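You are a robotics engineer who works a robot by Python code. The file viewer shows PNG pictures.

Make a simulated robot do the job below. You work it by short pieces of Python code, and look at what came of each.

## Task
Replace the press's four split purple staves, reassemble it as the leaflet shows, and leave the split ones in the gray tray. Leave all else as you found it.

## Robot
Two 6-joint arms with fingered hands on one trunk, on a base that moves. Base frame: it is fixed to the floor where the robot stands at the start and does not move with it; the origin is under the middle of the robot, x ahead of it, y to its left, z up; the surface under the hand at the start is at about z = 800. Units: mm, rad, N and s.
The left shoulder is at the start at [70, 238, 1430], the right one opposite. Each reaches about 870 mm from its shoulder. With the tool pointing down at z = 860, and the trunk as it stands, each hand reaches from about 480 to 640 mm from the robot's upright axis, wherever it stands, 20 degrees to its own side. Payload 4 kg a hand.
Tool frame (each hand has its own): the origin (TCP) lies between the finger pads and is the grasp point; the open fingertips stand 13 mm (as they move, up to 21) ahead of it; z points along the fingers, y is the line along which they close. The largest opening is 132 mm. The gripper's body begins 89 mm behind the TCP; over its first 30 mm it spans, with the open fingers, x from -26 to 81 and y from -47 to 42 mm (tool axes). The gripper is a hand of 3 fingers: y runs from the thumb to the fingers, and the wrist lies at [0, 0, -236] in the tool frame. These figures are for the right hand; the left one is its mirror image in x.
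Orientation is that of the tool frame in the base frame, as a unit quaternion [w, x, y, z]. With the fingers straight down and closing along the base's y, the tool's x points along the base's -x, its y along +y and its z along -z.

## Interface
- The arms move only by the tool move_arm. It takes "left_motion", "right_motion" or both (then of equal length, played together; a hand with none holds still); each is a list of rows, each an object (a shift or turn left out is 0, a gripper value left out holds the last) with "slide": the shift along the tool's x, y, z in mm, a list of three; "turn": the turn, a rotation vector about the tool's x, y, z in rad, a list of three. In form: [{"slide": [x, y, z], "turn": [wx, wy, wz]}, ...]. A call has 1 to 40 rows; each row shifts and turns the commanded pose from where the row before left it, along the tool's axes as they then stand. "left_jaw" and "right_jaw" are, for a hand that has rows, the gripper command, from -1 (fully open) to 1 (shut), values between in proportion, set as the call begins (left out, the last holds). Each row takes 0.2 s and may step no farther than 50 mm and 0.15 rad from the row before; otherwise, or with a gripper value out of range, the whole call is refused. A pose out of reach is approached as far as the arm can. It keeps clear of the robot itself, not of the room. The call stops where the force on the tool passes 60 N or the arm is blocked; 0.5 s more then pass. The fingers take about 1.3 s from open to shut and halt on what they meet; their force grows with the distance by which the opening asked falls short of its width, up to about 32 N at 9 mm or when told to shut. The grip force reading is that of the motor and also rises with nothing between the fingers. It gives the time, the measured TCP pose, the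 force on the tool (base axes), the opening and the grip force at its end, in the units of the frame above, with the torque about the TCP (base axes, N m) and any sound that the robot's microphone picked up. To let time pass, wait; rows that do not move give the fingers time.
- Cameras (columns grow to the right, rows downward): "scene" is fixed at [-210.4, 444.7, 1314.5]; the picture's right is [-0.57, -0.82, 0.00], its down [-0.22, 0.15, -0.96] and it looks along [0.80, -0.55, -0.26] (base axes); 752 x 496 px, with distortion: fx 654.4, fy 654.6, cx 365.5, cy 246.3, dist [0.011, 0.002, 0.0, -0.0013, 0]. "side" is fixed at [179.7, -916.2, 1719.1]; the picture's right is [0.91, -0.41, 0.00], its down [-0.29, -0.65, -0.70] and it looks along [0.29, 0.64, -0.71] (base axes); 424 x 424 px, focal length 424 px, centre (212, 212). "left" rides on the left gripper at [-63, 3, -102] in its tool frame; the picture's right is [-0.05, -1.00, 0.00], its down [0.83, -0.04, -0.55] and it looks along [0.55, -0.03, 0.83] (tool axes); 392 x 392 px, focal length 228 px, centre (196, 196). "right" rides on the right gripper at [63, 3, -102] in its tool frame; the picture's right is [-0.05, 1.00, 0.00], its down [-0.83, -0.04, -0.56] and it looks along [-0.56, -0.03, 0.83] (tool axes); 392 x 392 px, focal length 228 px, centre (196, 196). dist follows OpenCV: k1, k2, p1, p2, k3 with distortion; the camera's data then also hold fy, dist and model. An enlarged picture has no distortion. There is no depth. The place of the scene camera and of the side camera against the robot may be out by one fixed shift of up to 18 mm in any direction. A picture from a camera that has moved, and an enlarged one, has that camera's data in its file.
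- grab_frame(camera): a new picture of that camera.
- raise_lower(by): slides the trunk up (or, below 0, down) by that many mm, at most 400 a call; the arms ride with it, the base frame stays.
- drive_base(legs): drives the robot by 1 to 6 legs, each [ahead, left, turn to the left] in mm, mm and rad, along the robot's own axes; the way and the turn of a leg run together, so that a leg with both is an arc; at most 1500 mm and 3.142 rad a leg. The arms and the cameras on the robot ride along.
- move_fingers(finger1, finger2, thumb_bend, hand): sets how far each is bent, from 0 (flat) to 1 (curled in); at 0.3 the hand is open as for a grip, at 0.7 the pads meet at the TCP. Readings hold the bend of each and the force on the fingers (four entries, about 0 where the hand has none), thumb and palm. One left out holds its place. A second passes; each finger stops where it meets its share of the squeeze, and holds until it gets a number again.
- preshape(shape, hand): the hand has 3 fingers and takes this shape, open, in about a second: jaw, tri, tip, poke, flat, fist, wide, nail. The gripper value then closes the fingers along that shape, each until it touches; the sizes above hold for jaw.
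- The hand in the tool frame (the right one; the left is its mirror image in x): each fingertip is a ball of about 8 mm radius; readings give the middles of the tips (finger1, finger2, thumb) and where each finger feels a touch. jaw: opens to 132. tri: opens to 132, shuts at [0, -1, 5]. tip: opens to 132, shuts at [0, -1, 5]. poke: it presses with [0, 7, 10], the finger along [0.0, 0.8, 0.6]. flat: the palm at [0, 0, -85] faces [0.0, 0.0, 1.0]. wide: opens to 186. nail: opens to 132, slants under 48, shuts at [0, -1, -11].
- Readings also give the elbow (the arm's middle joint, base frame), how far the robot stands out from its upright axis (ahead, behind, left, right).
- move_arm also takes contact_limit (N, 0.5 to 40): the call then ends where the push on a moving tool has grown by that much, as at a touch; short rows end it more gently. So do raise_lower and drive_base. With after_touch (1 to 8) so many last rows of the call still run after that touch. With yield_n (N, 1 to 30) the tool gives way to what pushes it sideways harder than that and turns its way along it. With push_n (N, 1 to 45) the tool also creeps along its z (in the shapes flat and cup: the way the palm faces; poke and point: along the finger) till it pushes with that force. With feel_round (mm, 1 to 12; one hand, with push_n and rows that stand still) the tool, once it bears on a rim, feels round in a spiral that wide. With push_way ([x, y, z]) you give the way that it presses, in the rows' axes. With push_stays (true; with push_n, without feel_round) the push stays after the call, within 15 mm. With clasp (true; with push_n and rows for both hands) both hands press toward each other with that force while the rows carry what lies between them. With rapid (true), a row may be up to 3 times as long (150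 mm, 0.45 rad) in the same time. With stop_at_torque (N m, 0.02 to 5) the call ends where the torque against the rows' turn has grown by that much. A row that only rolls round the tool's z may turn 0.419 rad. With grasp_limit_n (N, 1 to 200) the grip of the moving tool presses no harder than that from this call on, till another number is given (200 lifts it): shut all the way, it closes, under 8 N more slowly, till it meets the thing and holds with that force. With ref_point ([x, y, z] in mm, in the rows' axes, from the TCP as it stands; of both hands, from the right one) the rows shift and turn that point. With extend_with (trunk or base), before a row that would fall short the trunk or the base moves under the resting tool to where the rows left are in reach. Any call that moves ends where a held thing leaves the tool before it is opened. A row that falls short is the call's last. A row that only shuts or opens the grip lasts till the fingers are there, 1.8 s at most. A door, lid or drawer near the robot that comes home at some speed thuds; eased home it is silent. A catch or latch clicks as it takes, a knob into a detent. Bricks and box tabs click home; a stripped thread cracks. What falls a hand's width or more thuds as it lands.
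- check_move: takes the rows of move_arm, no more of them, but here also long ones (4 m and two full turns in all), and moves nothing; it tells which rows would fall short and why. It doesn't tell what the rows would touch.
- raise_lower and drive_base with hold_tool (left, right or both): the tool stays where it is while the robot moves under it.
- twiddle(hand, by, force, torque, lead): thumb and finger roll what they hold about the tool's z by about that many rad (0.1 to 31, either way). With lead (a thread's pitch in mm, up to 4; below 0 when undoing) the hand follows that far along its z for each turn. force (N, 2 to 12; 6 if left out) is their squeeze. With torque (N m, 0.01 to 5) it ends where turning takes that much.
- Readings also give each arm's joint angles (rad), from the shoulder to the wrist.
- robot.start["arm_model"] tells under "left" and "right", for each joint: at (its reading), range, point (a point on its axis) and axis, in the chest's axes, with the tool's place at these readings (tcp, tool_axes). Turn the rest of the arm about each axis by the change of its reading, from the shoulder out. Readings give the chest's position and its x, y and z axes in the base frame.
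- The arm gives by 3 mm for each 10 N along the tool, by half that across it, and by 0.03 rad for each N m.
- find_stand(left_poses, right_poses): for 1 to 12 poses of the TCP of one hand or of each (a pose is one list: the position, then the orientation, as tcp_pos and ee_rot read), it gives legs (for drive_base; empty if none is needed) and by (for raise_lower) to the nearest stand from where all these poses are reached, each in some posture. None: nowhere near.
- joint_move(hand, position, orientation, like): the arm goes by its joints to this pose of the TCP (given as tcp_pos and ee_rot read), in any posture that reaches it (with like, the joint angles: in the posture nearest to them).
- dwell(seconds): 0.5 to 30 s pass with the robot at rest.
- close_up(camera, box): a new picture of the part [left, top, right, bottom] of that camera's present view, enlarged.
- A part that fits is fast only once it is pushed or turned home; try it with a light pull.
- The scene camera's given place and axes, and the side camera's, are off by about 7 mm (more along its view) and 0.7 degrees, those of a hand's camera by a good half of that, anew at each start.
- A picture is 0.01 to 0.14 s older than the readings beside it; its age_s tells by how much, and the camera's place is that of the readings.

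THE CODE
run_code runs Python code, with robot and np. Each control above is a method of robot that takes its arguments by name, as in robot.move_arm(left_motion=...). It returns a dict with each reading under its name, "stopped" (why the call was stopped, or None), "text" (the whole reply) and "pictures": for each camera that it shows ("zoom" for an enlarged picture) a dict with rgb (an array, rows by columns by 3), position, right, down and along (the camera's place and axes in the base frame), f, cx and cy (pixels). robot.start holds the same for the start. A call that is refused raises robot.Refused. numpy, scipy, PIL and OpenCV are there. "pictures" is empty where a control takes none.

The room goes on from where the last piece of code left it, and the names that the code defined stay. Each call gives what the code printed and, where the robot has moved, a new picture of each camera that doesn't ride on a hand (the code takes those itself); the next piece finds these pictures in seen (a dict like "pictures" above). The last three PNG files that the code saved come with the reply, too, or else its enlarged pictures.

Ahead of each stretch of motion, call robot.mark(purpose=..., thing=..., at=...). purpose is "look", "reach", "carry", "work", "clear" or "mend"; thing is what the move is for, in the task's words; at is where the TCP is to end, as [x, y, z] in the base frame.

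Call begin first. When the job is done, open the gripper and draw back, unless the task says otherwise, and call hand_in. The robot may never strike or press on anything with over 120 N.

Request:
begin()

```text
The code runs in /workdir/runs/start0.
clock: 0.0
left_tcp_pos: [656.8, 237.5, 1137.3]
left_ee_rot: [-0.001, 0.0, 1.0, 0.0]
left_ft_force: [0.0, 0.5, 0.1]
left_ft_torque: [-0.01, -0.02, 0.03]
left_grip_width: 132.2
left_finger_force: 0.1
left_shape: jaw
left_bend: [0.3, 0.3, 0.3]
left_finger forces: [0.0, 0.0, 0.0, 0.0, 0.0, 0.0]
left_fingertips: [[-12.0, 74.1, 4.8], [12.3, 74.3, 5.2], [-0.1, -75.8, 2.8]]
left_joint angles: [0.977, 0.0, 0.0, 1.009, 0.0, -1.984, 1.571]
left_elbow: [351.6, 237.4, 1275.5]
right_tcp_pos: [400.8, -287.3, 986.2]
right_ee_rot: [-0.002, 0.0, 1.0, 0.0]
right_ft_force: [-0.1, -0.5, -1.1]
right_ft_torque: [-0.01, -0.03, 0.01]
right_grip_width: 131.9
right_finger_force: 0.0
right_shape: jaw
right_bend: [0.3, 0.3, 0.3]
right_finger forces: [0.0, 0.0, 0.0, 0.1, 0.1, 0.0]
right_fingertips: [[12.1, 73.5, 4.6], [-11.7, 73.5, 5.8], [-0.4, -74.9, 4.2]]
right_joint angles: [0.0, 0.236, 0.0, 2.018, 0.26, -2.004, -1.459]
right_elbow: [101.5, -309.8, 1118.0]
trunk travel left (down, up): [-875.0, 65.0]
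robot x, y, heading: [-1.0, -1.8, 0.007]
stands out: [744.0, 235.0, 321.0, 373.0]
chest position: [3.3, -0.4, 1428.5]
chest axes: [[1.0, 0.0, -0.0028], [0.0, 1.0, 0.0002], [0.0028, -0.0002, 1.0]]
at 0 s; pictures: scene, side
```

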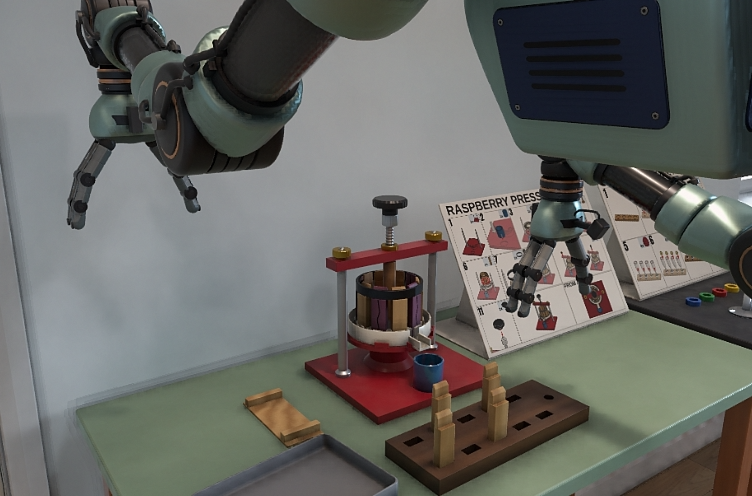

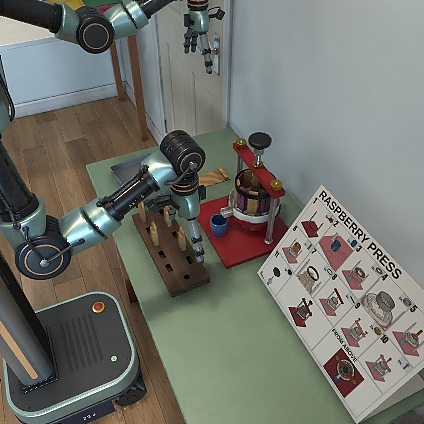

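```python
from PIL import Image
import cv2, json
def sv(p,name,scale=1):
    im=Image.fromarray(p['rgb'])
    if scale!=1: im=im.resize((int(im.width*scale),int(im.height*scale)),Image.LANCZOS)
    im.save(name)
print(robot.start.keys())
r=robot.close_up(camera='side',box=[250,180,424,424]); 
print(r.keys(), r['pictures'].keys(), r['pictures']['zoom']['rgb'].shape); sv(r['pictures']['zoom'],'a.png')
r=robot.close_up(camera='scene',box=[430,180,640,365]); sv(r['pictures']['zoom'],'b.png')
r=robot.close_up(camera='scene',box=[290,185,500,425]); sv(r['pictures']['zoom'],'c.png')
print({k:v for k,v in r['pictures']['zoom'].items() if k!='rgb'})
print(json.dumps(robot.start['arm_model']))
```

```text
dict_keys(['stopped', 'text', 'clock', 'left_tcp_pos', 'left_ee_rot', 'left_ft_force', 'left_ft_torque', 'left_grip_width', 'left_finger_force', 'left_shape', 'left_bend', 'left_finger forces', 'left_fingertips', 'left_joint angles', 'left_elbow', 'right_tcp_pos', 'right_ee_rot', 'right_ft_force', 'right_ft_torque', 'right_grip_width', 'right_finger_force', 'right_shape', 'right_bend', 'right_finger forces', 'right_fingertips', 'right_joint angles', 'right_elbow', 'trunk travel left (down, up)', 'robot x, y, heading', 'stands out', 'chest position', 'chest axes', 'pictures', 'arm_model'])
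dict_keys(['stopped', 'text', '1.74 times; it has an f, cx and cy of its own', 'pictures']) dict_keys(['zoom']) (424, 424, 3)
{'position': array([-210.4,  444.7, 1314.5]), 'right': array([-0.5664, -0.8241,  0.    ]), 'down': array([-0.2168,  0.149 , -0.9648]), 'along': array([ 0.7951, -0.5465, -0.2631]), 'f': 1356.1, 'cx': 314.6, 'cy': 127.0, 'age_s': 0.022}
{"left": {"at": [0.97738, 0.00017, 0.0, 1.00845, 0.00035, -1.98409, 1.57097], "range": [[-1.15192, 2.96706], [-0.40143, 2.56563], [0.0, 0.0], [0.03491, 2.51327], [-2.86234, 2.86234], [-2.00713, 2.00713], [-3.00197, 3.00197]], "point": [[66.0, 168.2, 0.6], [66.0, 238.0, 0.6], [145.9, 238.0, -53.0], [348.9, 238.0, -153.1], [453.3, 238.1, -139.5], [649.4, 238.1, -52.4], [649.6, 238.1, -107.4]], "axis": [[0.0, -1.0, 0.0002], [0.5569, 0.0002, 0.8306], [0.0, 0.0, 0.0], [0.0002, -1.0, 0.0001], [-0.914, -0.0002, -0.4058], [0.0001, -1.0, 0.0004], [-0.0045, 0.0004, 1.0]], "slides": [false, false, false, false, false, false, false], "tcp": [650.4, 238.0, -288.8], "tool_axes": [[-1.0, -0.0003, -0.0045], [-0.0003, 1.0, -0.0004], [0.0045, -0.0004, -1.0]]}, "right": {"at": [0.00052, 0.23527, 0.0, 2.0176, 0.25988, -2.00311, -1.45962], "range": [[-1.15192, 2.96706], [-0.40143, 2.56563], [0.0, 0.0], [0.03491, 2.51327], [-2.86234, 2.86234], [-2.00713, 2.00713], [-3.00197, 3.00197]], "point": [[66.0, -167.5, 0.7], [66.0, -237.3, 0.7], [66.3, -259.8, -92.8], [97.0, -312.1, -310.9], [200.9, -308.3, -294.4], [394.1, -286.6, -203.6], [394.3, -286.6, -258.6]], "axis": [[0.0, -1.0, 0.0002], [-1.0, 0.0, -0.0033], [0.0, 0.0, 0.0], [-0.0008, -0.9724, 0.2334], [0.9004, 0.1008, 0.4231], [0.111, -0.9938, 0.0007], [0.0046, -0.0002, -1.0]], "slides": [false, false, false, false, false, false, false], "tcp": [395.1, -286.7, -440.0], "tool_axes": [[-1.0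, -0.0001, -0.0046], [-0.0001, 1.0, -0.0002], [0.0046, -0.0002, -1.0]]}}
at 0 s; pictures: a.png, b.png, c.png
```

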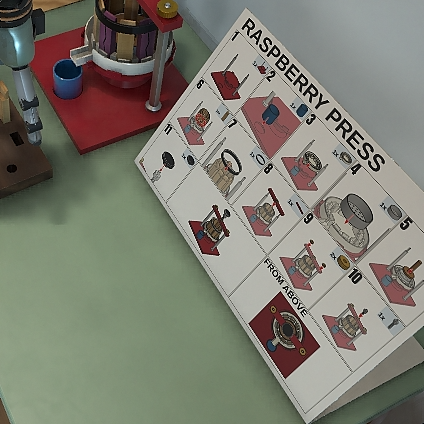

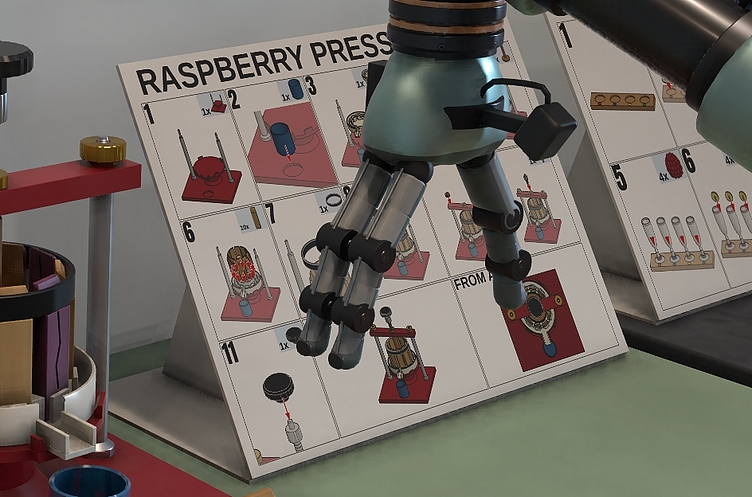

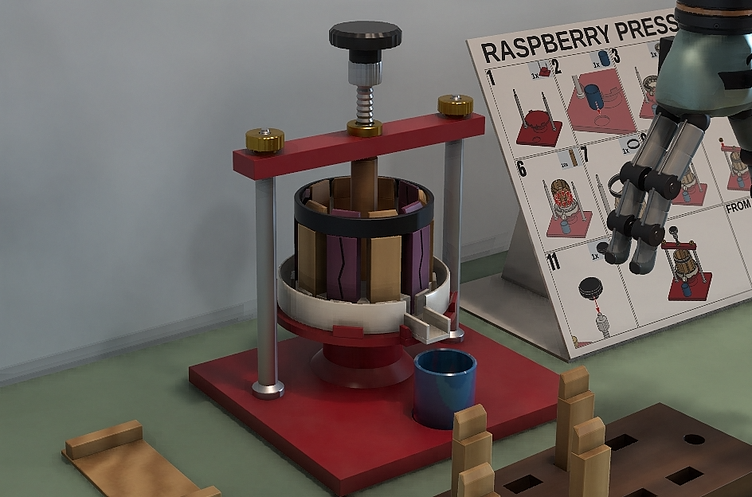

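```python
def cu(cam,box):
    r=robot.close_up(camera=cam,box=[int(b) for b in box]); return r['pictures']['zoom']
def mosaic(ims,cols,name,size=None):
    ims=[i['rgb'] if isinstance(i,dict) else i for i in ims]
    if size: ims=[cv2.resize(i,size,interpolation=cv2.INTER_CUBIC) for i in ims]
    h=max(i.shape[0] for i in ims); w=max(i.shape[1] for i in ims)
    rows=(len(ims)+cols-1)//cols
    M=np.zeros((rows*h,cols*w,3),np.uint8)
    for k,i in enumerate(ims):
        M[(k//cols)*h:(k//cols)*h+i.shape[0],(k%cols)*w:(k%cols)*w+i.shape[1]]=i
    Image.fromarray(M).save(name)
def pix2ray(p,u,v):
    d=p['along']+p['right']*(u-p['cx'])/p['f']+p['down']*(v-p['cy'])/p['f']
    return np.array(p['position'],float),d/np.linalg.norm(d)
def proj(p,X):
    d=np.array(X,float)-p['position']
    z=d@p['along']
    return np.stack([p['cx']+p['f']*(d@p['right'])/z,p['cy']+p['f']*(d@p['down'])/z],-1)
def onz(p,u,v,z):
    o,d=pix2ray(p,u,v); return o+d*(z-o[2])/d[2]
def tri(obs):
    A=np.zeros((3,3));b=np.zeros(3)
    for p,u,v in obs:
        o,d=pix2ray(p,u,v); M=np.eye(3)-np.outer(d,d);A+=M;b+=M@o
    X=np.linalg.solve(A,b)
    return X,[np.round(proj(p,X)-[u,v],1) for p,u,v in obs]
# rectify leaflet from side cam
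S=robot.start['pictures']['side']; print({k:v for k,v in S.items() if k!='rgb'})
big=np.zeros((424*6,424*6,3),np.uint8)
tiles=[]
for (l,t) in [(255,180),(320,180),(255,245),(320,245),(354,245),(290,305),(354,305),(320,354),(354,354)]:
    z=cu('side',[l,t,l+70,t+70]); tiles.append(z)
# homography of leaflet corners in side pic
def zoom2side(z,u,v):
    o,d=pix2ray(z,u,v); return proj(S,o+d*1000)
zz=cu('side',[250,180,424,424])
cs=[zoom2side(zz,*c) for c in [(247,9),(424+22,184+12),(307,424),(134,160)]]
print(cs)
W,H=1500,1100
Hm=cv2.getPerspectiveTransform(np.float32([[0,0],[W,0],[W,H],[0,H]]),np.float32(cs))
out=np.zeros((H,W,3),np.uint8)
for z in tiles:
    s=z['f']/S['f']
    A=np.array([[s,0,z['cx']-s*S['cx']],[0,s,z['cy']-s*S['cy']],[0,0,1]])
    w=cv2.warpPerspective(z['rgb'],A@Hm,(W,H),flags=cv2.INTER_CUBIC|cv2.WARP_INVERSE_MAP)
    m=cv2.warpPerspective(np.ones(z['rgb'].shape[:2],np.uint8),A@Hm,(W,H),flags=cv2.INTER_NEAREST|cv2.WARP_INVERSE_MAP)
    m=cv2.erode(m,np.ones((7,7),np.uint8))>0
    out[m]=w[m]
Image.fromarray(out).save('a.png')
```

```text
{'position': array([ 179.7, -916.2, 1719.1]), 'right': array([ 0.9117, -0.4109,  0.    ]), 'down': array([-0.292 , -0.6479, -0.7035]), 'along': array([ 0.2891,  0.6414, -0.7107]), 'f': 423.5, 'cx': 212.0, 'cy': 212.0, 'age_s': 0.031}
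[array([322.15270752, 185.18508009]), array([436.66960188, 292.788013  ]), array([356.68191191, 423.98264842]), array([257.12590376, 272.07266841])]
at 0 s; pictures: a.png
```

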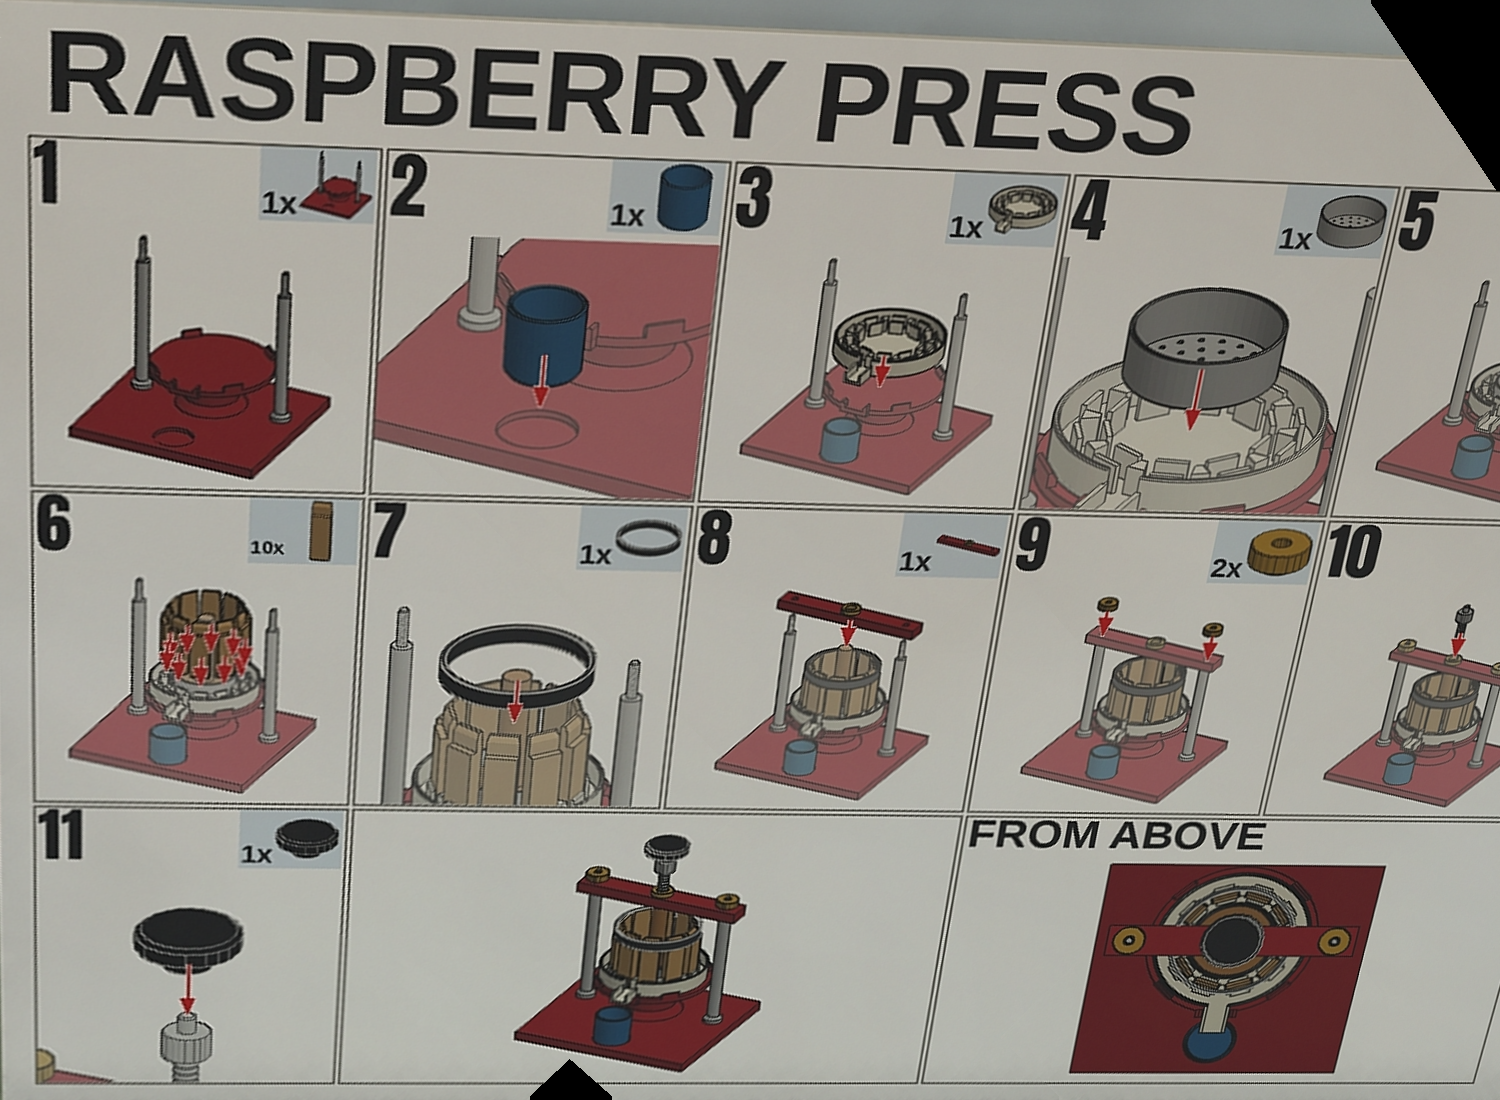

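```python
W,H=1900,1150
Hm2=Hm.copy()
out=np.zeros((H,W,3),np.uint8)
for z in tiles:
    s=z['f']/S['f']
    A=np.array([[s,0,z['cx']-s*S['cx']],[0,s,z['cy']-s*S['cy']],[0,0,1]])
    w=cv2.warpPerspective(z['rgb'],A@Hm,(W,H),flags=cv2.INTER_CUBIC|cv2.WARP_INVERSE_MAP)
    m=cv2.warpPerspective(np.ones(z['rgb'].shape[:2],np.uint8),A@Hm,(W,H),flags=cv2.INTER_NEAREST|cv2.WARP_INVERSE_MAP)
    m=cv2.erode(m,np.ones((7,7),np.uint8))>0
    out[m]=w[m]
Image.fromarray(cv2.resize(out[150:850,1250:1900],None,fx=1.6,fy=1.6,interpolation=cv2.INTER_CUBIC)).save('a.png')
z1=cu('scene',[325,190,450,272]); z2=cu('scene',[330,262,455,344]); z3=cu('scene',[330,320,455,402]); z4=cu('scene',[240,378,365,460])
mosaic([z1,z2,z3,z4],2,'b.png')
s1=cu('side',[222,125,292,195]); s2=cu('side',[215,165,285,235]); s3=cu('side',[195,200,265,270]); s4=cu('side',[135,200,215,300]);s5=cu('side',[100,150,170,220]);s6=cu('side',[175,145,245,215])
mosaic([s1,s2,s3,s4,s5,s6],3,'c.png')
```

```text
at 0 s; pictures: a.png, b.png, c.png
```

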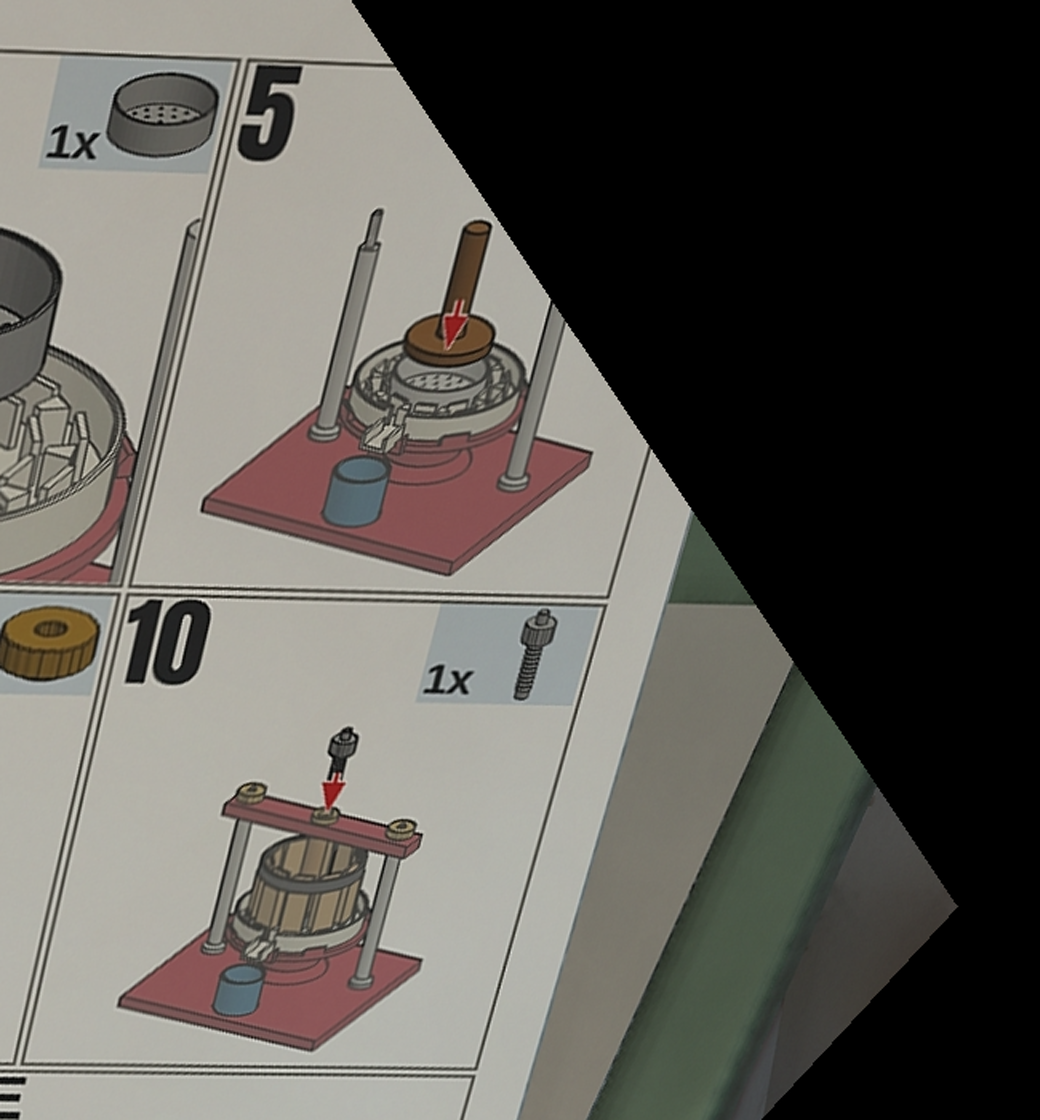

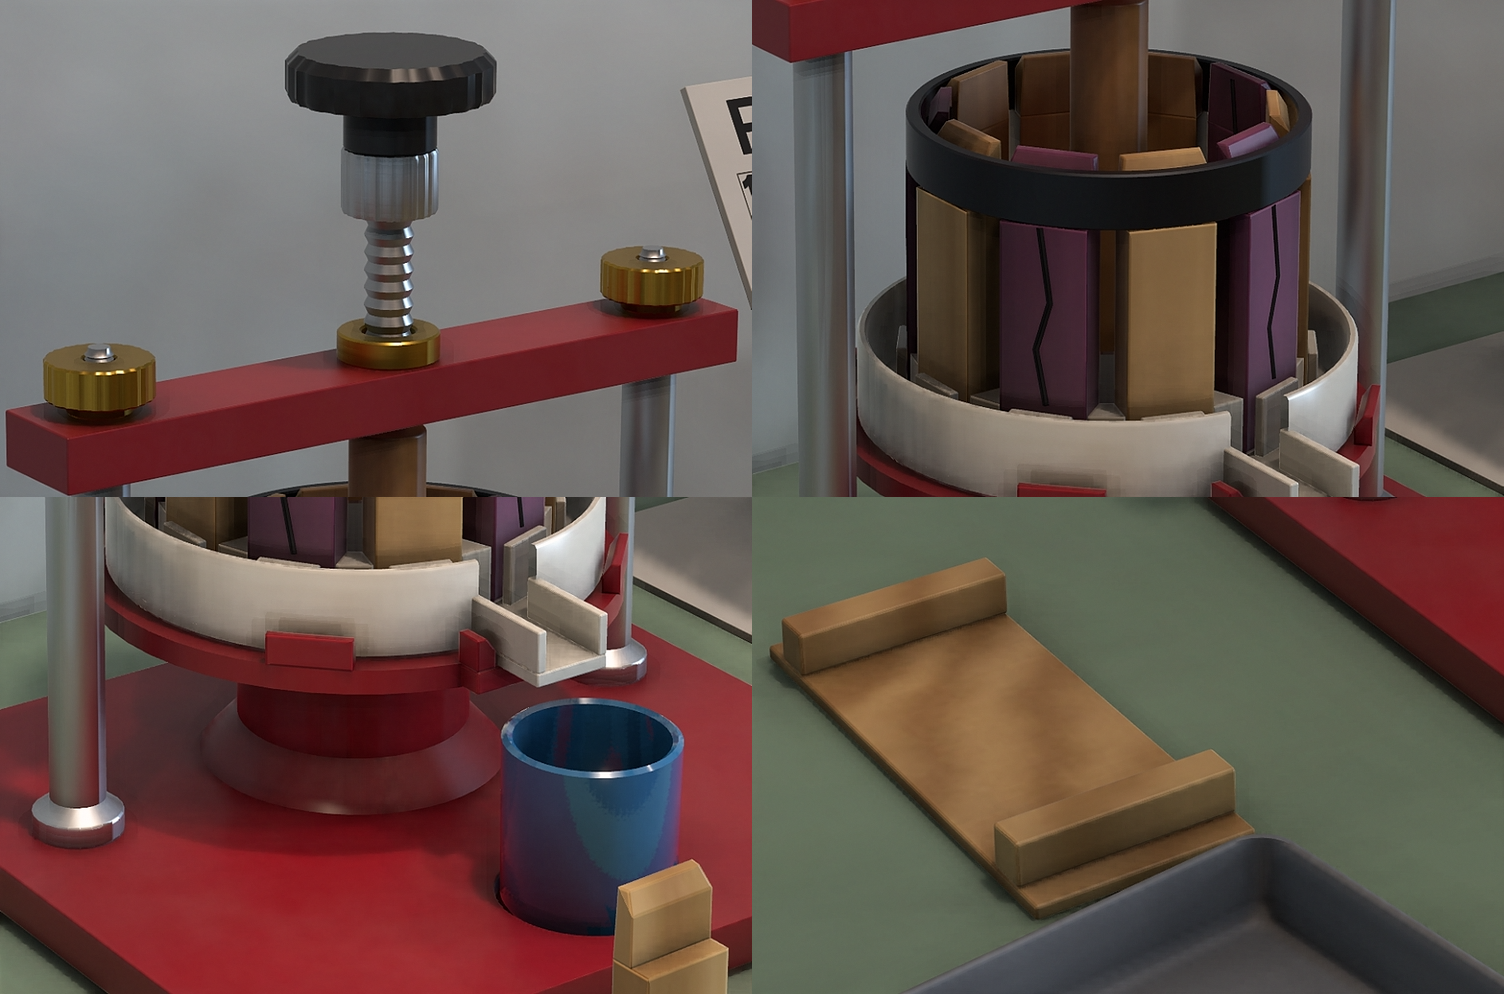

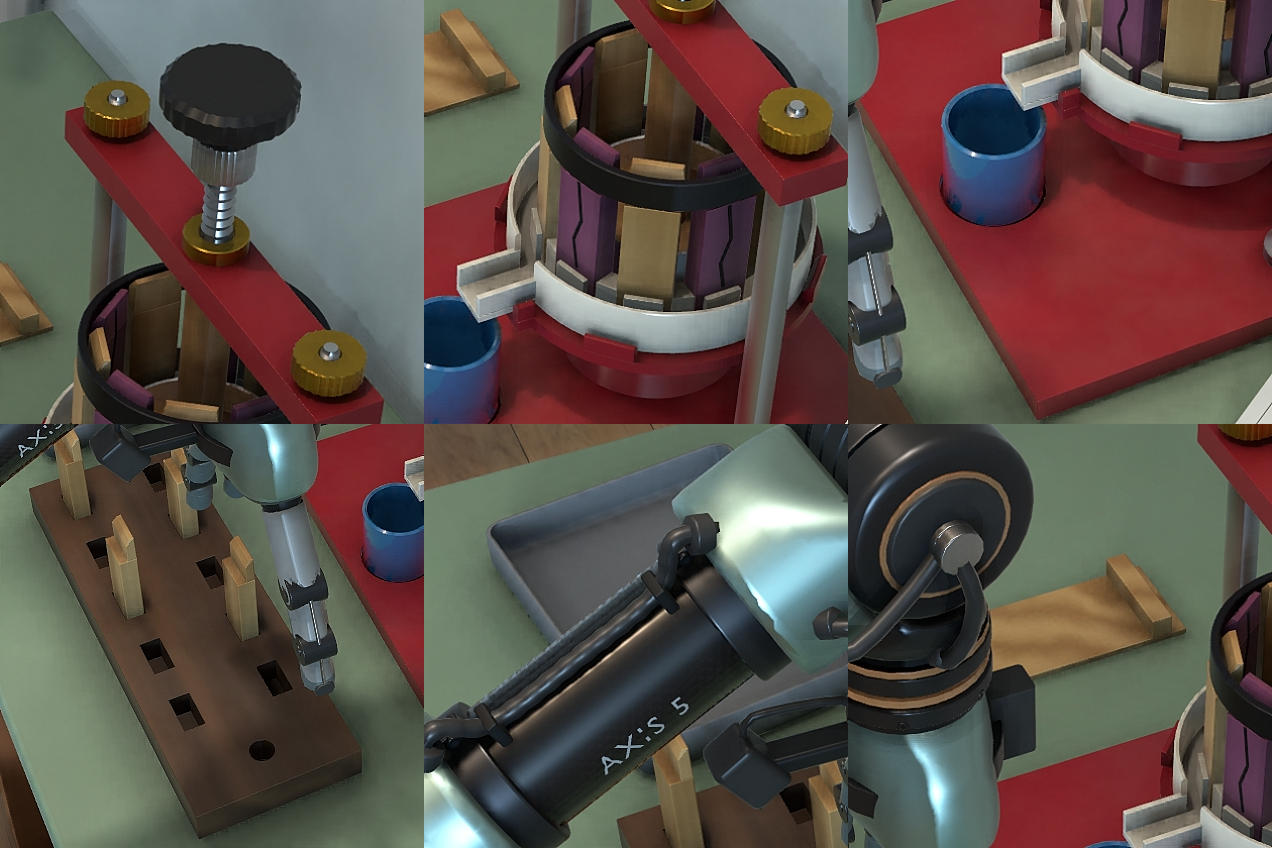

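```python
def gf(cam):
    r=robot.grab_frame(camera=cam); return r['pictures'][cam]
L0=gf('left'); R0=gf('right')
print({k:v for k,v in L0.items() if k!='rgb'});print({k:v for k,v in R0.items() if k!='rgb'})
mosaic([L0,R0],2,'a.png',size=(784,784))
rk=cu('scene',[380,355,595,496]); sv(rk,'b.png',2)
```

```text
{'position': array([ 719. ,  240.7, 1237.7]), 'right': array([ 5.260e-02, -9.986e-01, -2.000e-04]), 'down': array([-0.8306, -0.0439,  0.5552]), 'along': array([-0.5544, -0.0291, -0.8317]), 'f': 228.1, 'cx': 196.0, 'cy': 196.0, 'age_s': 0.036}
{'position': array([ 337. , -282.9, 1088.3]), 'right': array([5.400e-02, 9.986e-01, 6.000e-04]), 'down': array([ 0.831 , -0.0452,  0.5545]), 'along': array([ 0.5537, -0.0294, -0.8322]), 'f': 228.1, 'cx': 196.0, 'cy': 196.0, 'age_s': 0.032}
at 0 s; pictures: a.png, b.png
```

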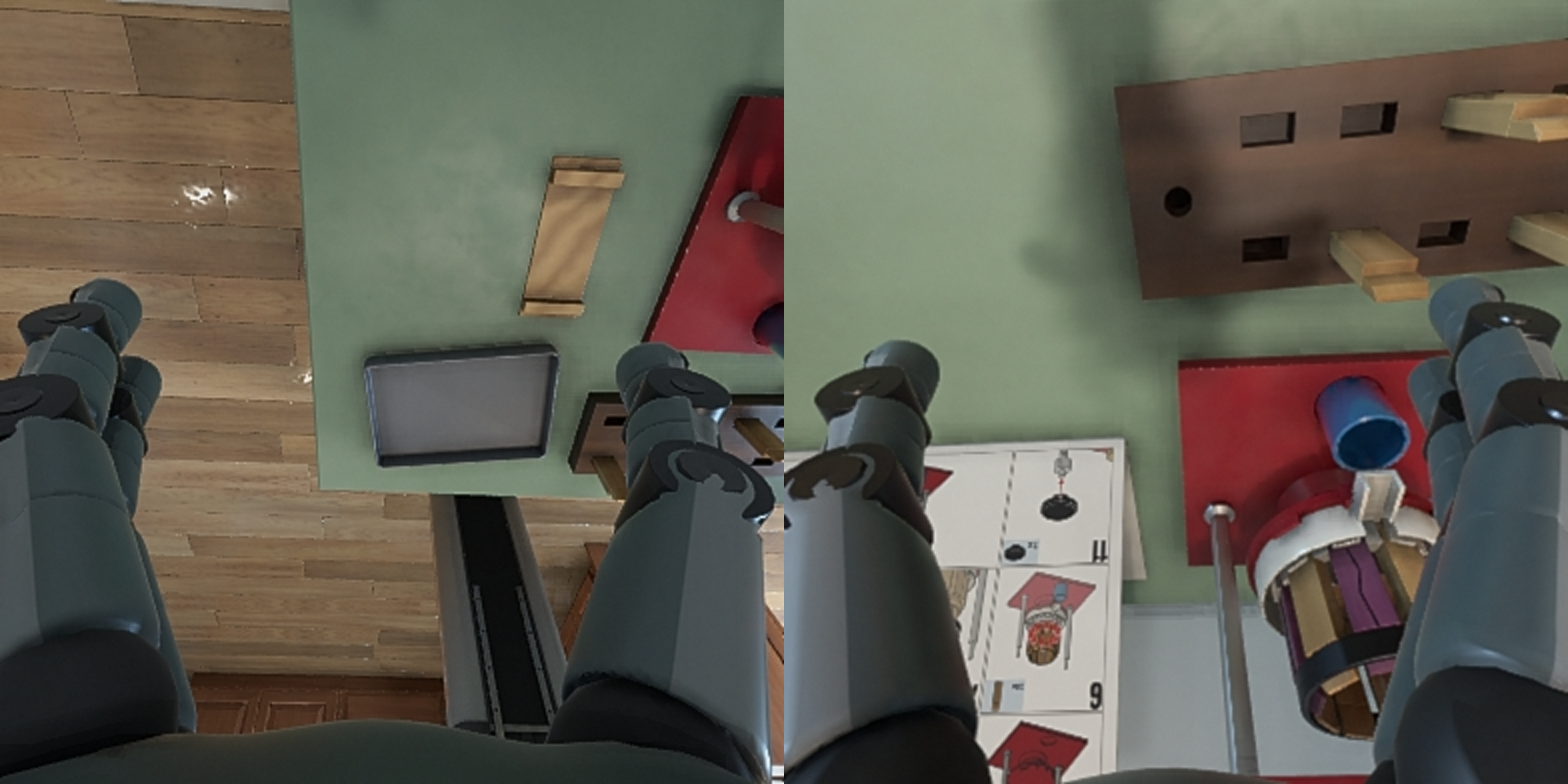

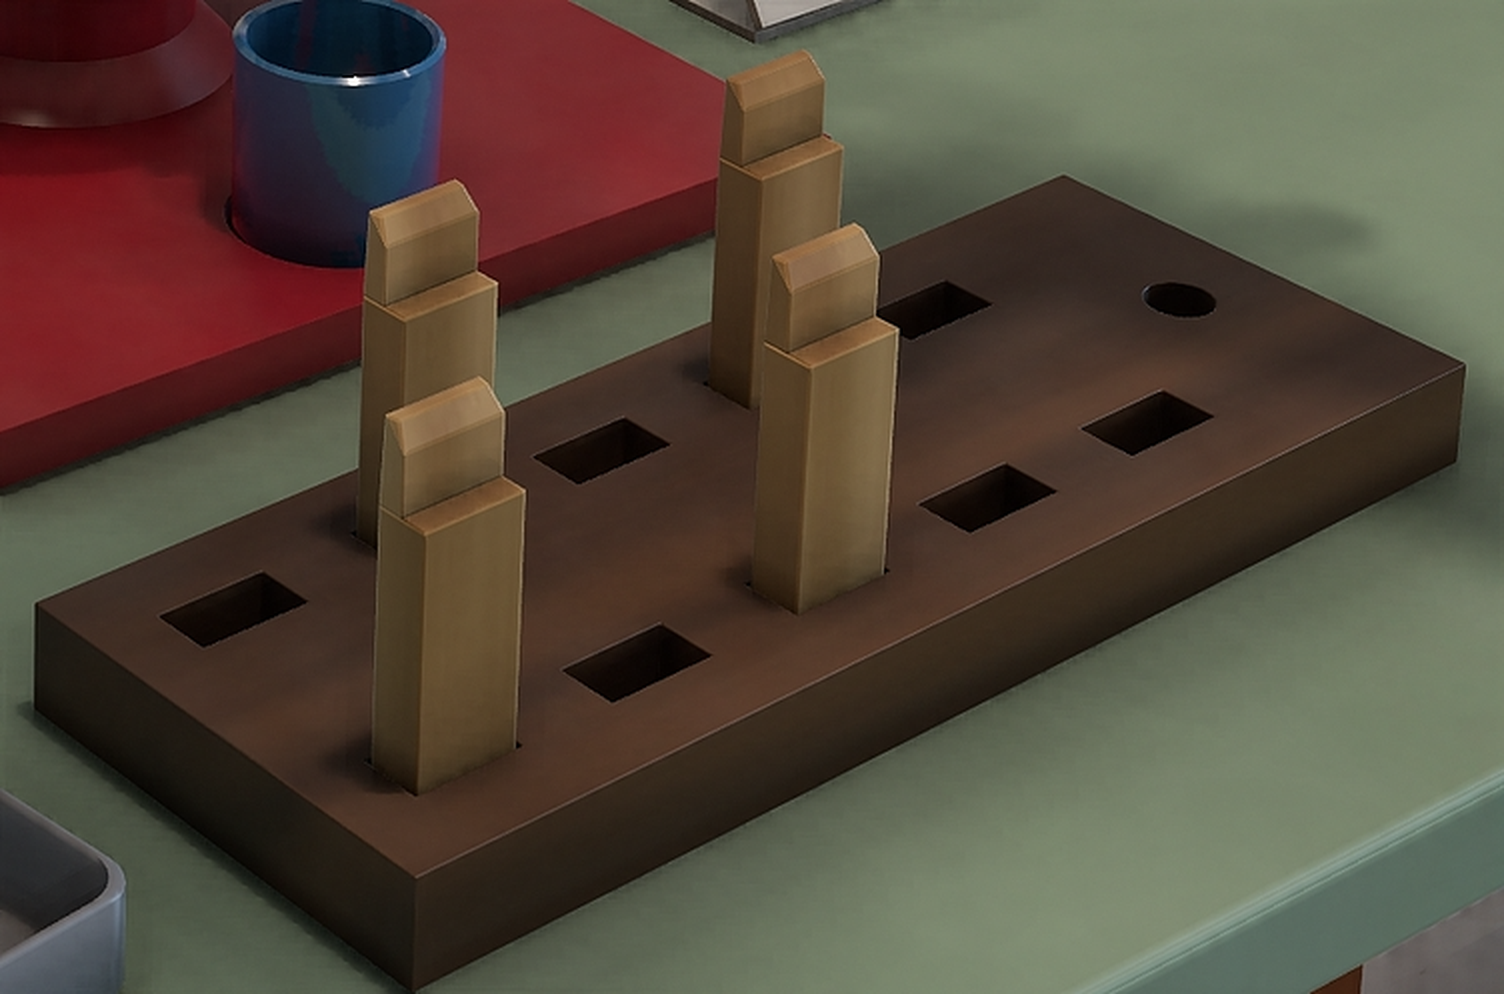

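```python
np.set_printoptions(precision=1,suppress=True,linewidth=160)
print('studL',tri([(z1,98,347),(s1,118,95)]))
print('studR',tri([(z1,653,250),(s1,330,349)]))
print('knob',tri([(z1,391,52),(s1,230,84)]))
print('bar near-left top',tri([(z1,68,437),(s1,66,112)]))
print('bar near-right top',tri([(z1,738,309),(s2,781-424,180)]))
print('cup',tri([(z3,592,737-497),(s3,994-848,121)]))
print('rack hole',tri([(rk,1180/2,300/2),(s4,262,750-424)]),tri([(rk,1180/2,300/2),(R0,(1179-784)/2,202/2)]))
print('rack corner',tri([(rk,1465/2,366/2),(s4,197,817-424),(R0,(1115-784)/2,87/2)]))
print('rack corner2',tri([(rk,1063/2,176/2),(s4,361,752-424),(R0,(1143-784)/2,299/2)]))
print('rack corner3',tri([(rk,415/2,878/2),(s4,30,488-424)]))
print('rest',tri([(z4,783-752,619-497),(L0,552/2,171/2)]),tri([(z4,988-752,558-497),(L0,624/2,173/2),(s6,1123-848,555-424)]))
for nm,(u,v) in dict(a=(364,357),b=(558,345),c=(547,457),d=(377,466)).items(): print(nm,onz(L0,u/2,v/2,822))
```

```text
studL (array([ 638.5,  -91. , 1040.5]), [array([-3.3, -4.6]), array([-1. ,  3.4])])
studR (array([ 636.4, -279.7, 1041.2]), [array([-4.7, -5.7]), array([-2. ,  5.1])])
knob (array([ 637.1, -185.8, 1109. ]), [array([-2.1, -3. ]), array([-0.7,  2.6])])
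bar near-left top (array([ 622.9,  -71.6, 1022.9]), [array([-3.6, -4.9]), array([-1.1,  3.5])])
bar near-right top (array([ 620.3, -298.8, 1024. ]), [array([-4.5, -5.2]), array([-2. ,  4.7])])
cup (array([ 529.8, -184.2,  864.7]), [array([-7.5, -7.3]), array([-2.8,  5.3])])
rack hole (array([ 383.2, -301.6,  827.6]), [array([-7.5, -5.4]), array([-3.8,  5.1])]) (array([ 379.5, -288.6,  833.6]), [array([-19.9,  -6.3]), array([-4.9, -7.3])])
rack corner (array([ 331.5, -321.8,  824.6]), [array([-23.5,   3.3]), array([-7.3, -3.9]), array([-10.7,  -3.8])])
rack corner2 (array([ 439.1, -318.7,  826. ]), [array([-19.3,   1.6]), array([-6.9, -5.4]), array([-8.6, -2.2])])
rack corner3 (array([320.2, -27.7, 825.8]), [array([-7.2, -6.4]), array([-2.7,  3.8])])
rest (array([663.7,  87.4, 810.7]), [array([-49.7,  25.3]), array([7.8, 2.7])]) (array([653.1,  42.1, 831.7]), [array([-81.5, -17.7]), array([ 1. , 12.3]), array([19.2, 24.5])])
a [484.2 257.6 822. ]
b [508.7  59.3 822. ]
c [357.3  33.8 822. ]
d [331.8 238.8 822. ]
at 0 s; pictures: none, as the robot has not moved
```

```python
from scipy.spatial.transform import Rotation as Rot
from scipy.optimize import least_squares
AM=robot.start['arm_model']
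def fk(hand,q,chest=(3.3,-0.4,1428.5),pts=False):
    m=AM[hand]; Rm=np.eye(3); t=np.zeros(3); P=[]
    for i in range(7):
        a=np.array(m['axis'][i]); p=np.array(m['point'][i])
        P.append(Rm@p+t+chest)
        if np.linalg.norm(a)<.5: continue
        Ri=Rot.from_rotvec(a/np.linalg.norm(a)*(q[i]-m['at'][i])).as_matrix()
        t=Rm@(p-Ri@p)+t; Rm=Rm@Ri
    T=Rm@np.array(m['tcp'])+t+chest; RR=Rm@np.array(m['tool_axes']).T
    return (T,RR,np.array(P)) if pts else (T,RR)
def Rdown(yaw):  # yaw about +z from the start orientation
    return Rot.from_euler('z',yaw,degrees=True).as_matrix()@np.diag([-1.,1,-1])
def ik(hand,p,R,q0=None,chest=(3.3,-0.4,1428.5),lim=True):
    m=AM[hand]; idx=[0,1,3,4,5,6]; rg=np.array(m['range'])[idx]
    q0=np.array(m['at'] if q0 is None else q0,float)
    def f(x):
        q=q0.copy(); q[idx]=x; T,RR=fk(hand,q,np.array(chest))
        return np.r_[T-p,300*Rot.from_matrix(RR@R.T).as_rotvec()]
    x0=np.clip(q0[idx],rg[:,0]+1e-3,rg[:,1]-1e-3)
    s=least_squares(f,x0,bounds=(rg[:,0],rg[:,1]) if lim else (-np.inf,np.inf))
    q=q0.copy(); q[idx]=s.x
    return q,np.linalg.norm(s.fun)
np.set_printoptions(precision=2)
for nm,p in dict(nutR=(636,-280,1033),nutRup=(636,-280,1070),nutL=(638,-91,1033),nutLup=(638,-91,1070),bar=(637,-140,1016),barup=(637,-140,1080),rest=(600,70,830),stave=(600,-186,965),staveup=(600,-186,1040),stavefar=(680,-186,965),rack=(350,-60,885),rackup=(350,-60,950),rack2=(410,-220,885),rack2up=(410,-220,950),tray=(430,100,850),table=(520,-380,810)).items():
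    for h in ('right','left'):
        for dz in (0,60):
            q,e=ik(h,np.array(p,float),Rdown(0),chest=(3.3,-0.4,1428.5+dz),lim=False)
            print(nm,h,dz,q,round(e,1))
h1=cu('scene',[490,150,620,325]); h2=cu('scene',[50,60,220,240]); h3=cu('side',[165,5,240,80]); h4=cu('side',[150,165,250,270])
mosaic([h1,h2,h3,h4],2,'a.png')
```

```text
nutR right 0 [ 0.81  0.08  0.    0.97  0.06 -1.79 -1.62] 0.0
nutR right 60 [ 0.8   0.08  0.    0.8   0.05 -1.6  -1.62] 0.0
nutR left 0 [ 1.14 -0.72  0.    0.19 -0.27 -1.21  2.28] 116.4
nutR left 60 [ 1.04 -0.7   0.    0.19 -0.33 -1.11  2.27] 129.5
nutRup right 0 [ 0.84  0.08  0.    1.04  0.06 -1.88 -1.61] 0.0
nutRup right 60 [ 0.8   0.08  0.    0.92  0.06 -1.72 -1.62] 0.0
nutRup left 0 [ 1.21 -0.73  0.    0.19 -0.23 -1.27  2.29] 110.4
nutRup left 60 [ 1.1  -0.71  0.    0.19 -0.3  -1.17  2.28] 121.0
nutL right 0 [ 0.88 -0.26  0.    0.8  -0.17 -1.7  -1.39] 0.0
nutL right 60 [ 0.91 -0.25  0.    0.57 -0.15 -1.5  -1.36] 0.0
nutL left 0 [ 1.18 -0.51  0.    0.19 -0.19 -1.36  2.08] 29.6
nutL left 60 [ 1.08 -0.49  0.    0.19 -0.23 -1.25  2.07] 43.3
nutLup right 0 [ 0.9  -0.27  0.    0.89 -0.17 -1.81 -1.39] 0.0
nutLup right 60 [ 0.88 -0.26  0.    0.73 -0.16 -1.63 -1.38] 0.0
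nutLup left 0 [ 1.24 -0.52  0.    0.19 -0.16 -1.43  2.08] 23.2
nutLup left 60 [ 1.14 -0.5   0.    0.19 -0.2  -1.32  2.07] 34.3
bar right 0 [ 0.83 -0.18  0.    0.86 -0.12 -1.71 -1.45] 0.0
bar right 60 [ 0.85 -0.17  0.    0.64 -0.11 -1.5  -1.44] 0.0
bar left 0 [ 1.14 -0.57  0.    0.19 -0.22 -1.3   2.14] 52.4
bar left 60 [ 1.04 -0.55  0.    0.19 -0.27 -1.18  2.13] 67.2
barup right 0 [ 0.87 -0.19  0.    1.   -0.13 -1.88 -1.46] 0.0
barup right 60 [ 0.83 -0.18  0.    0.88 -0.12 -1.72 -1.45] 0.0
barup left 0 [ 1.25 -0.58  0.    0.19 -0.17 -1.41  2.14] 41.4
barup left 60 [ 1.15 -0.57  0.    0.19 -0.22 -1.3   2.14] 51.6
rest right 0 [ 0.84 -0.44  0.    0.19 -0.32 -1.   -1.08] 62.0
rest right 60 [ 0.76 -0.42  0.    0.19 -0.34 -0.88 -1.09] 90.9
rest left 0 [ 0.86 -0.25  0.    0.19 -0.19 -1.04  1.86] 21.3
rest left 60 [ 0.78 -0.24  0.    0.19 -0.2  -0.91  1.85] 51.4
stave right 0 [ 0.64 -0.1   0.    1.05 -0.08 -1.7  -1.52] 0.0
stave right 60 [ 0.66 -0.09  0.    0.83 -0.07 -1.49 -1.51] 0.0
stave left 0 [ 1.03 -0.63  0.    0.19 -0.31 -1.2   2.21] 62.5
stave left 60 [ 0.93 -0.61  0.    0.19 -0.36 -1.09  2.2 ] 81.0
staveup right 0 [ 0.68 -0.11  0.    1.23 -0.09 -1.91 -1.53] 0.0
staveup right 60 [ 0.64 -0.11  0.    1.1  -0.09 -1.74 -1.52] 0.0
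staveup left 0 [ 1.16 -0.66  0.    0.19 -0.24 -1.34  2.22] 45.5
staveup left 60 [ 1.05 -0.64  0.    0.19 -0.3  -1.23  2.21] 58.6
stavefar right 0 [ 1.11 -0.08  0.    0.19 -0.04 -1.28 -1.49] 12.1
stavefar right 60 [ 1.02 -0.08  0.    0.19 -0.04 -1.16 -1.49] 31.4
stavefar left 0 [ 1.07 -0.57  0.    0.19 -0.26 -1.13  2.15] 112.5
stavefar left 60 [ 0.98 -0.55  0.    0.19 -0.3  -1.02  2.14] 130.3
rack right 0 [-0.24 -0.65  0.    1.75 -0.63 -1.48 -1.68] 0.0
rack right 60 [-0.19 -0.52  0.    1.55 -0.52 -1.37 -1.56] 0.0
rack left 0 [-0.22 -0.89  0.    1.47 -0.91 -1.29  1.65] 0.0
rack left 60 [-0.12 -0.73  0.    1.25 -0.78 -1.23  1.79] 0.0
rackup right 0 [-0.28 -0.84  0.    1.93 -0.8  -1.54 -1.84] 0.0
rackup right 60 [-0.25 -0.67  0.    1.77 -0.65 -1.49 -1.69] 0.0
rackup left 0 [-0.35 -1.15  0.    1.65 -1.13 -1.26  1.5 ] 0.0
rackup left 60 [-0.23 -0.91  0.    1.49 -0.93 -1.29  1.64] 0.0
rack2 right 0 [-0.02 -0.06  0.    1.72 -0.06 -1.71 -1.58] 0.0
rack2 right 60 [-0.01 -0.05  0.    1.52 -0.05 -1.52 -1.57] 0.0
rack2 left 0 [ 0.7  -0.79  0.    0.19 -0.63 -1.13  2.44] 7.7
rack2 left 60 [ 0.61 -0.74  0.    0.19 -0.68 -1.    2.43] 33.5
rack2up right 0 [ 0.01 -0.07  0.    1.9  -0.08 -1.91 -1.6 ] 0.0
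rack2up right 60 [-0.02 -0.06  0.    1.74 -0.06 -1.72 -1.58] 0.0
rack2up left 0 [ 0.44 -0.9   0.    0.67 -0.8  -1.4   2.24] 0.0
rack2up left 60 [ 0.71 -0.79  0.    0.19 -0.63 -1.15  2.44] 5.7
tray right 0 [ 0.27 -0.67  0.    0.88 -0.67 -1.29 -1.15] 0.0
tray right 60 [ 0.54 -0.57  0.    0.31 -0.57 -1.02 -0.93] 0.0
tray left 0 [ 0.06 -0.36  0.    1.45 -0.36 -1.52  1.61] 0.0
tray left 60 [ 0.11 -0.3   0.    1.21 -0.31 -1.33  1.68] 0.0
table right 0 [ 0.45  0.26  0.    0.81  0.24 -1.28 -1.75] 0.0
table right 60 [ 0.69  0.22  0.    0.19  0.22 -0.89 -1.85] 7.7
table left 0 [ 0.67 -0.78  0.    0.19 -0.63 -0.84  2.43] 183.1
table left 60 [ 0.6  -0.75  0.    0.19 -0.66 -0.75  2.42] 210.8
at 0 s; pictures: a.png
```

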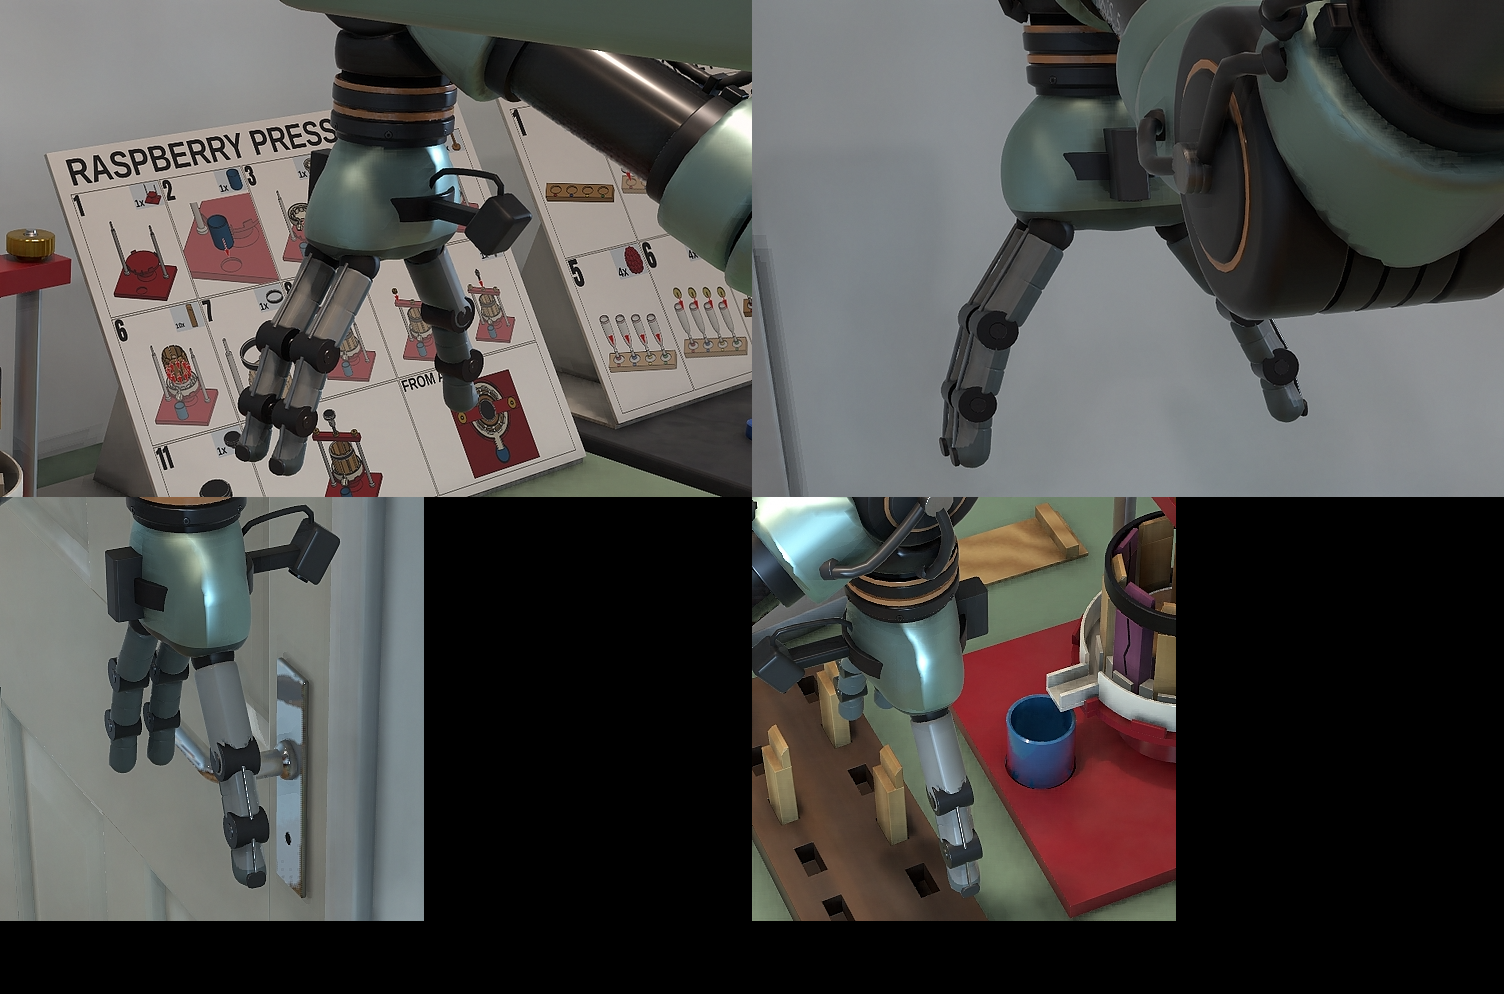

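```python
PICS={}
def tag(p,cam,name):
    p=dict(p); p['cam']=cam; PICS[name]=p; return p
for n,p in dict(z1=z1,z2=z2,z3=z3,z4=z4,rk=rk,h1=h1,h2=h2).items(): tag(p,'scene',n)
for n,p in dict(s1=s1,s2=s2,s3=s3,s4=s4,s5=s5,s6=s6,h3=h3,h4=h4).items(): tag(p,'side',n)
def qR(q): 
    return Rot.from_quat([q[1],q[2],q[3],q[0]]).as_matrix()
from PIL import ImageDraw
def grid(p,step=50,scale=1,marks=None):
    im=Image.fromarray(p['rgb']); 
    if scale!=1: im=im.resize((int(im.width*scale),int(im.height*scale)),Image.BICUBIC)
    d=ImageDraw.Draw(im)
    for m in (marks or []):
        u,v=m[0]*scale,m[1]*scale; c=m[2] if len(m)>2 else (0,255,255)
        d.line([(u-4,v),(u+4,v)],fill=c); d.line([(u,v-4),(u,v+4)],fill=c)
    return np.array(im)
def zc(cam,u,v,name,w=None):
    Wd,Ht={'scene':(752,496),'side':(424,424),'left':(392,392),'right':(392,392)}[cam]
    w=w or Wd/6; h=w*Ht/Wd
    l=int(round(min(max(u-w/2,0),Wd-w))); t=int(round(min(max(v-h/2,0),Ht-h)))
    return tag(cu(cam,[l,t,min(Wd,l+int(np.ceil(w))),min(Ht,t+int(np.ceil(h)))]),cam,name)
st=robot.start
tipsR=[np.array(st['right_tcp_pos'])+qR(st['right_ee_rot'])@np.array(t) for t in st['right_fingertips']]
tipsL=[np.array(st['left_tcp_pos'])+qR(st['left_ee_rot'])@np.array(t) for t in st['left_fingertips']]
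a=zc('scene',550,290,'tR'); b=zc('scene',130,195,'tL',150)
c=zc('side',200,55,'tLs'); d=zc('side',190,235,'tRs')
mosaic([grid(a,marks=[proj(a,t) for t in tipsR]),grid(b,marks=[proj(b,t) for t in tipsL]),grid(c,marks=[proj(c,t) for t in tipsL]),grid(d,marks=[proj(d,t) for t in tipsR])],2,'a.png')
e=zc('left',285,118,'Lrest',100); f=zc('left',232,200,'Ltray',110); g=zc('left',355,110,'Lpost',75); h=zc('left',320,200,'Lrack',90)
mosaic([e,f,g,h],2,'b.png',size=(784,784))
e=zc('right',210,95,'Rrack',120); f=zc('right',320,95,'Rrack2',120); g=zc('right',245,230,'Rbase',120); h=zc('right',270,310,'Rbask',130)
mosaic([e,f,g,h],2,'c.png',size=(784,784))
```

```text
at 0 s; pictures: a.png, b.png, c.png
```

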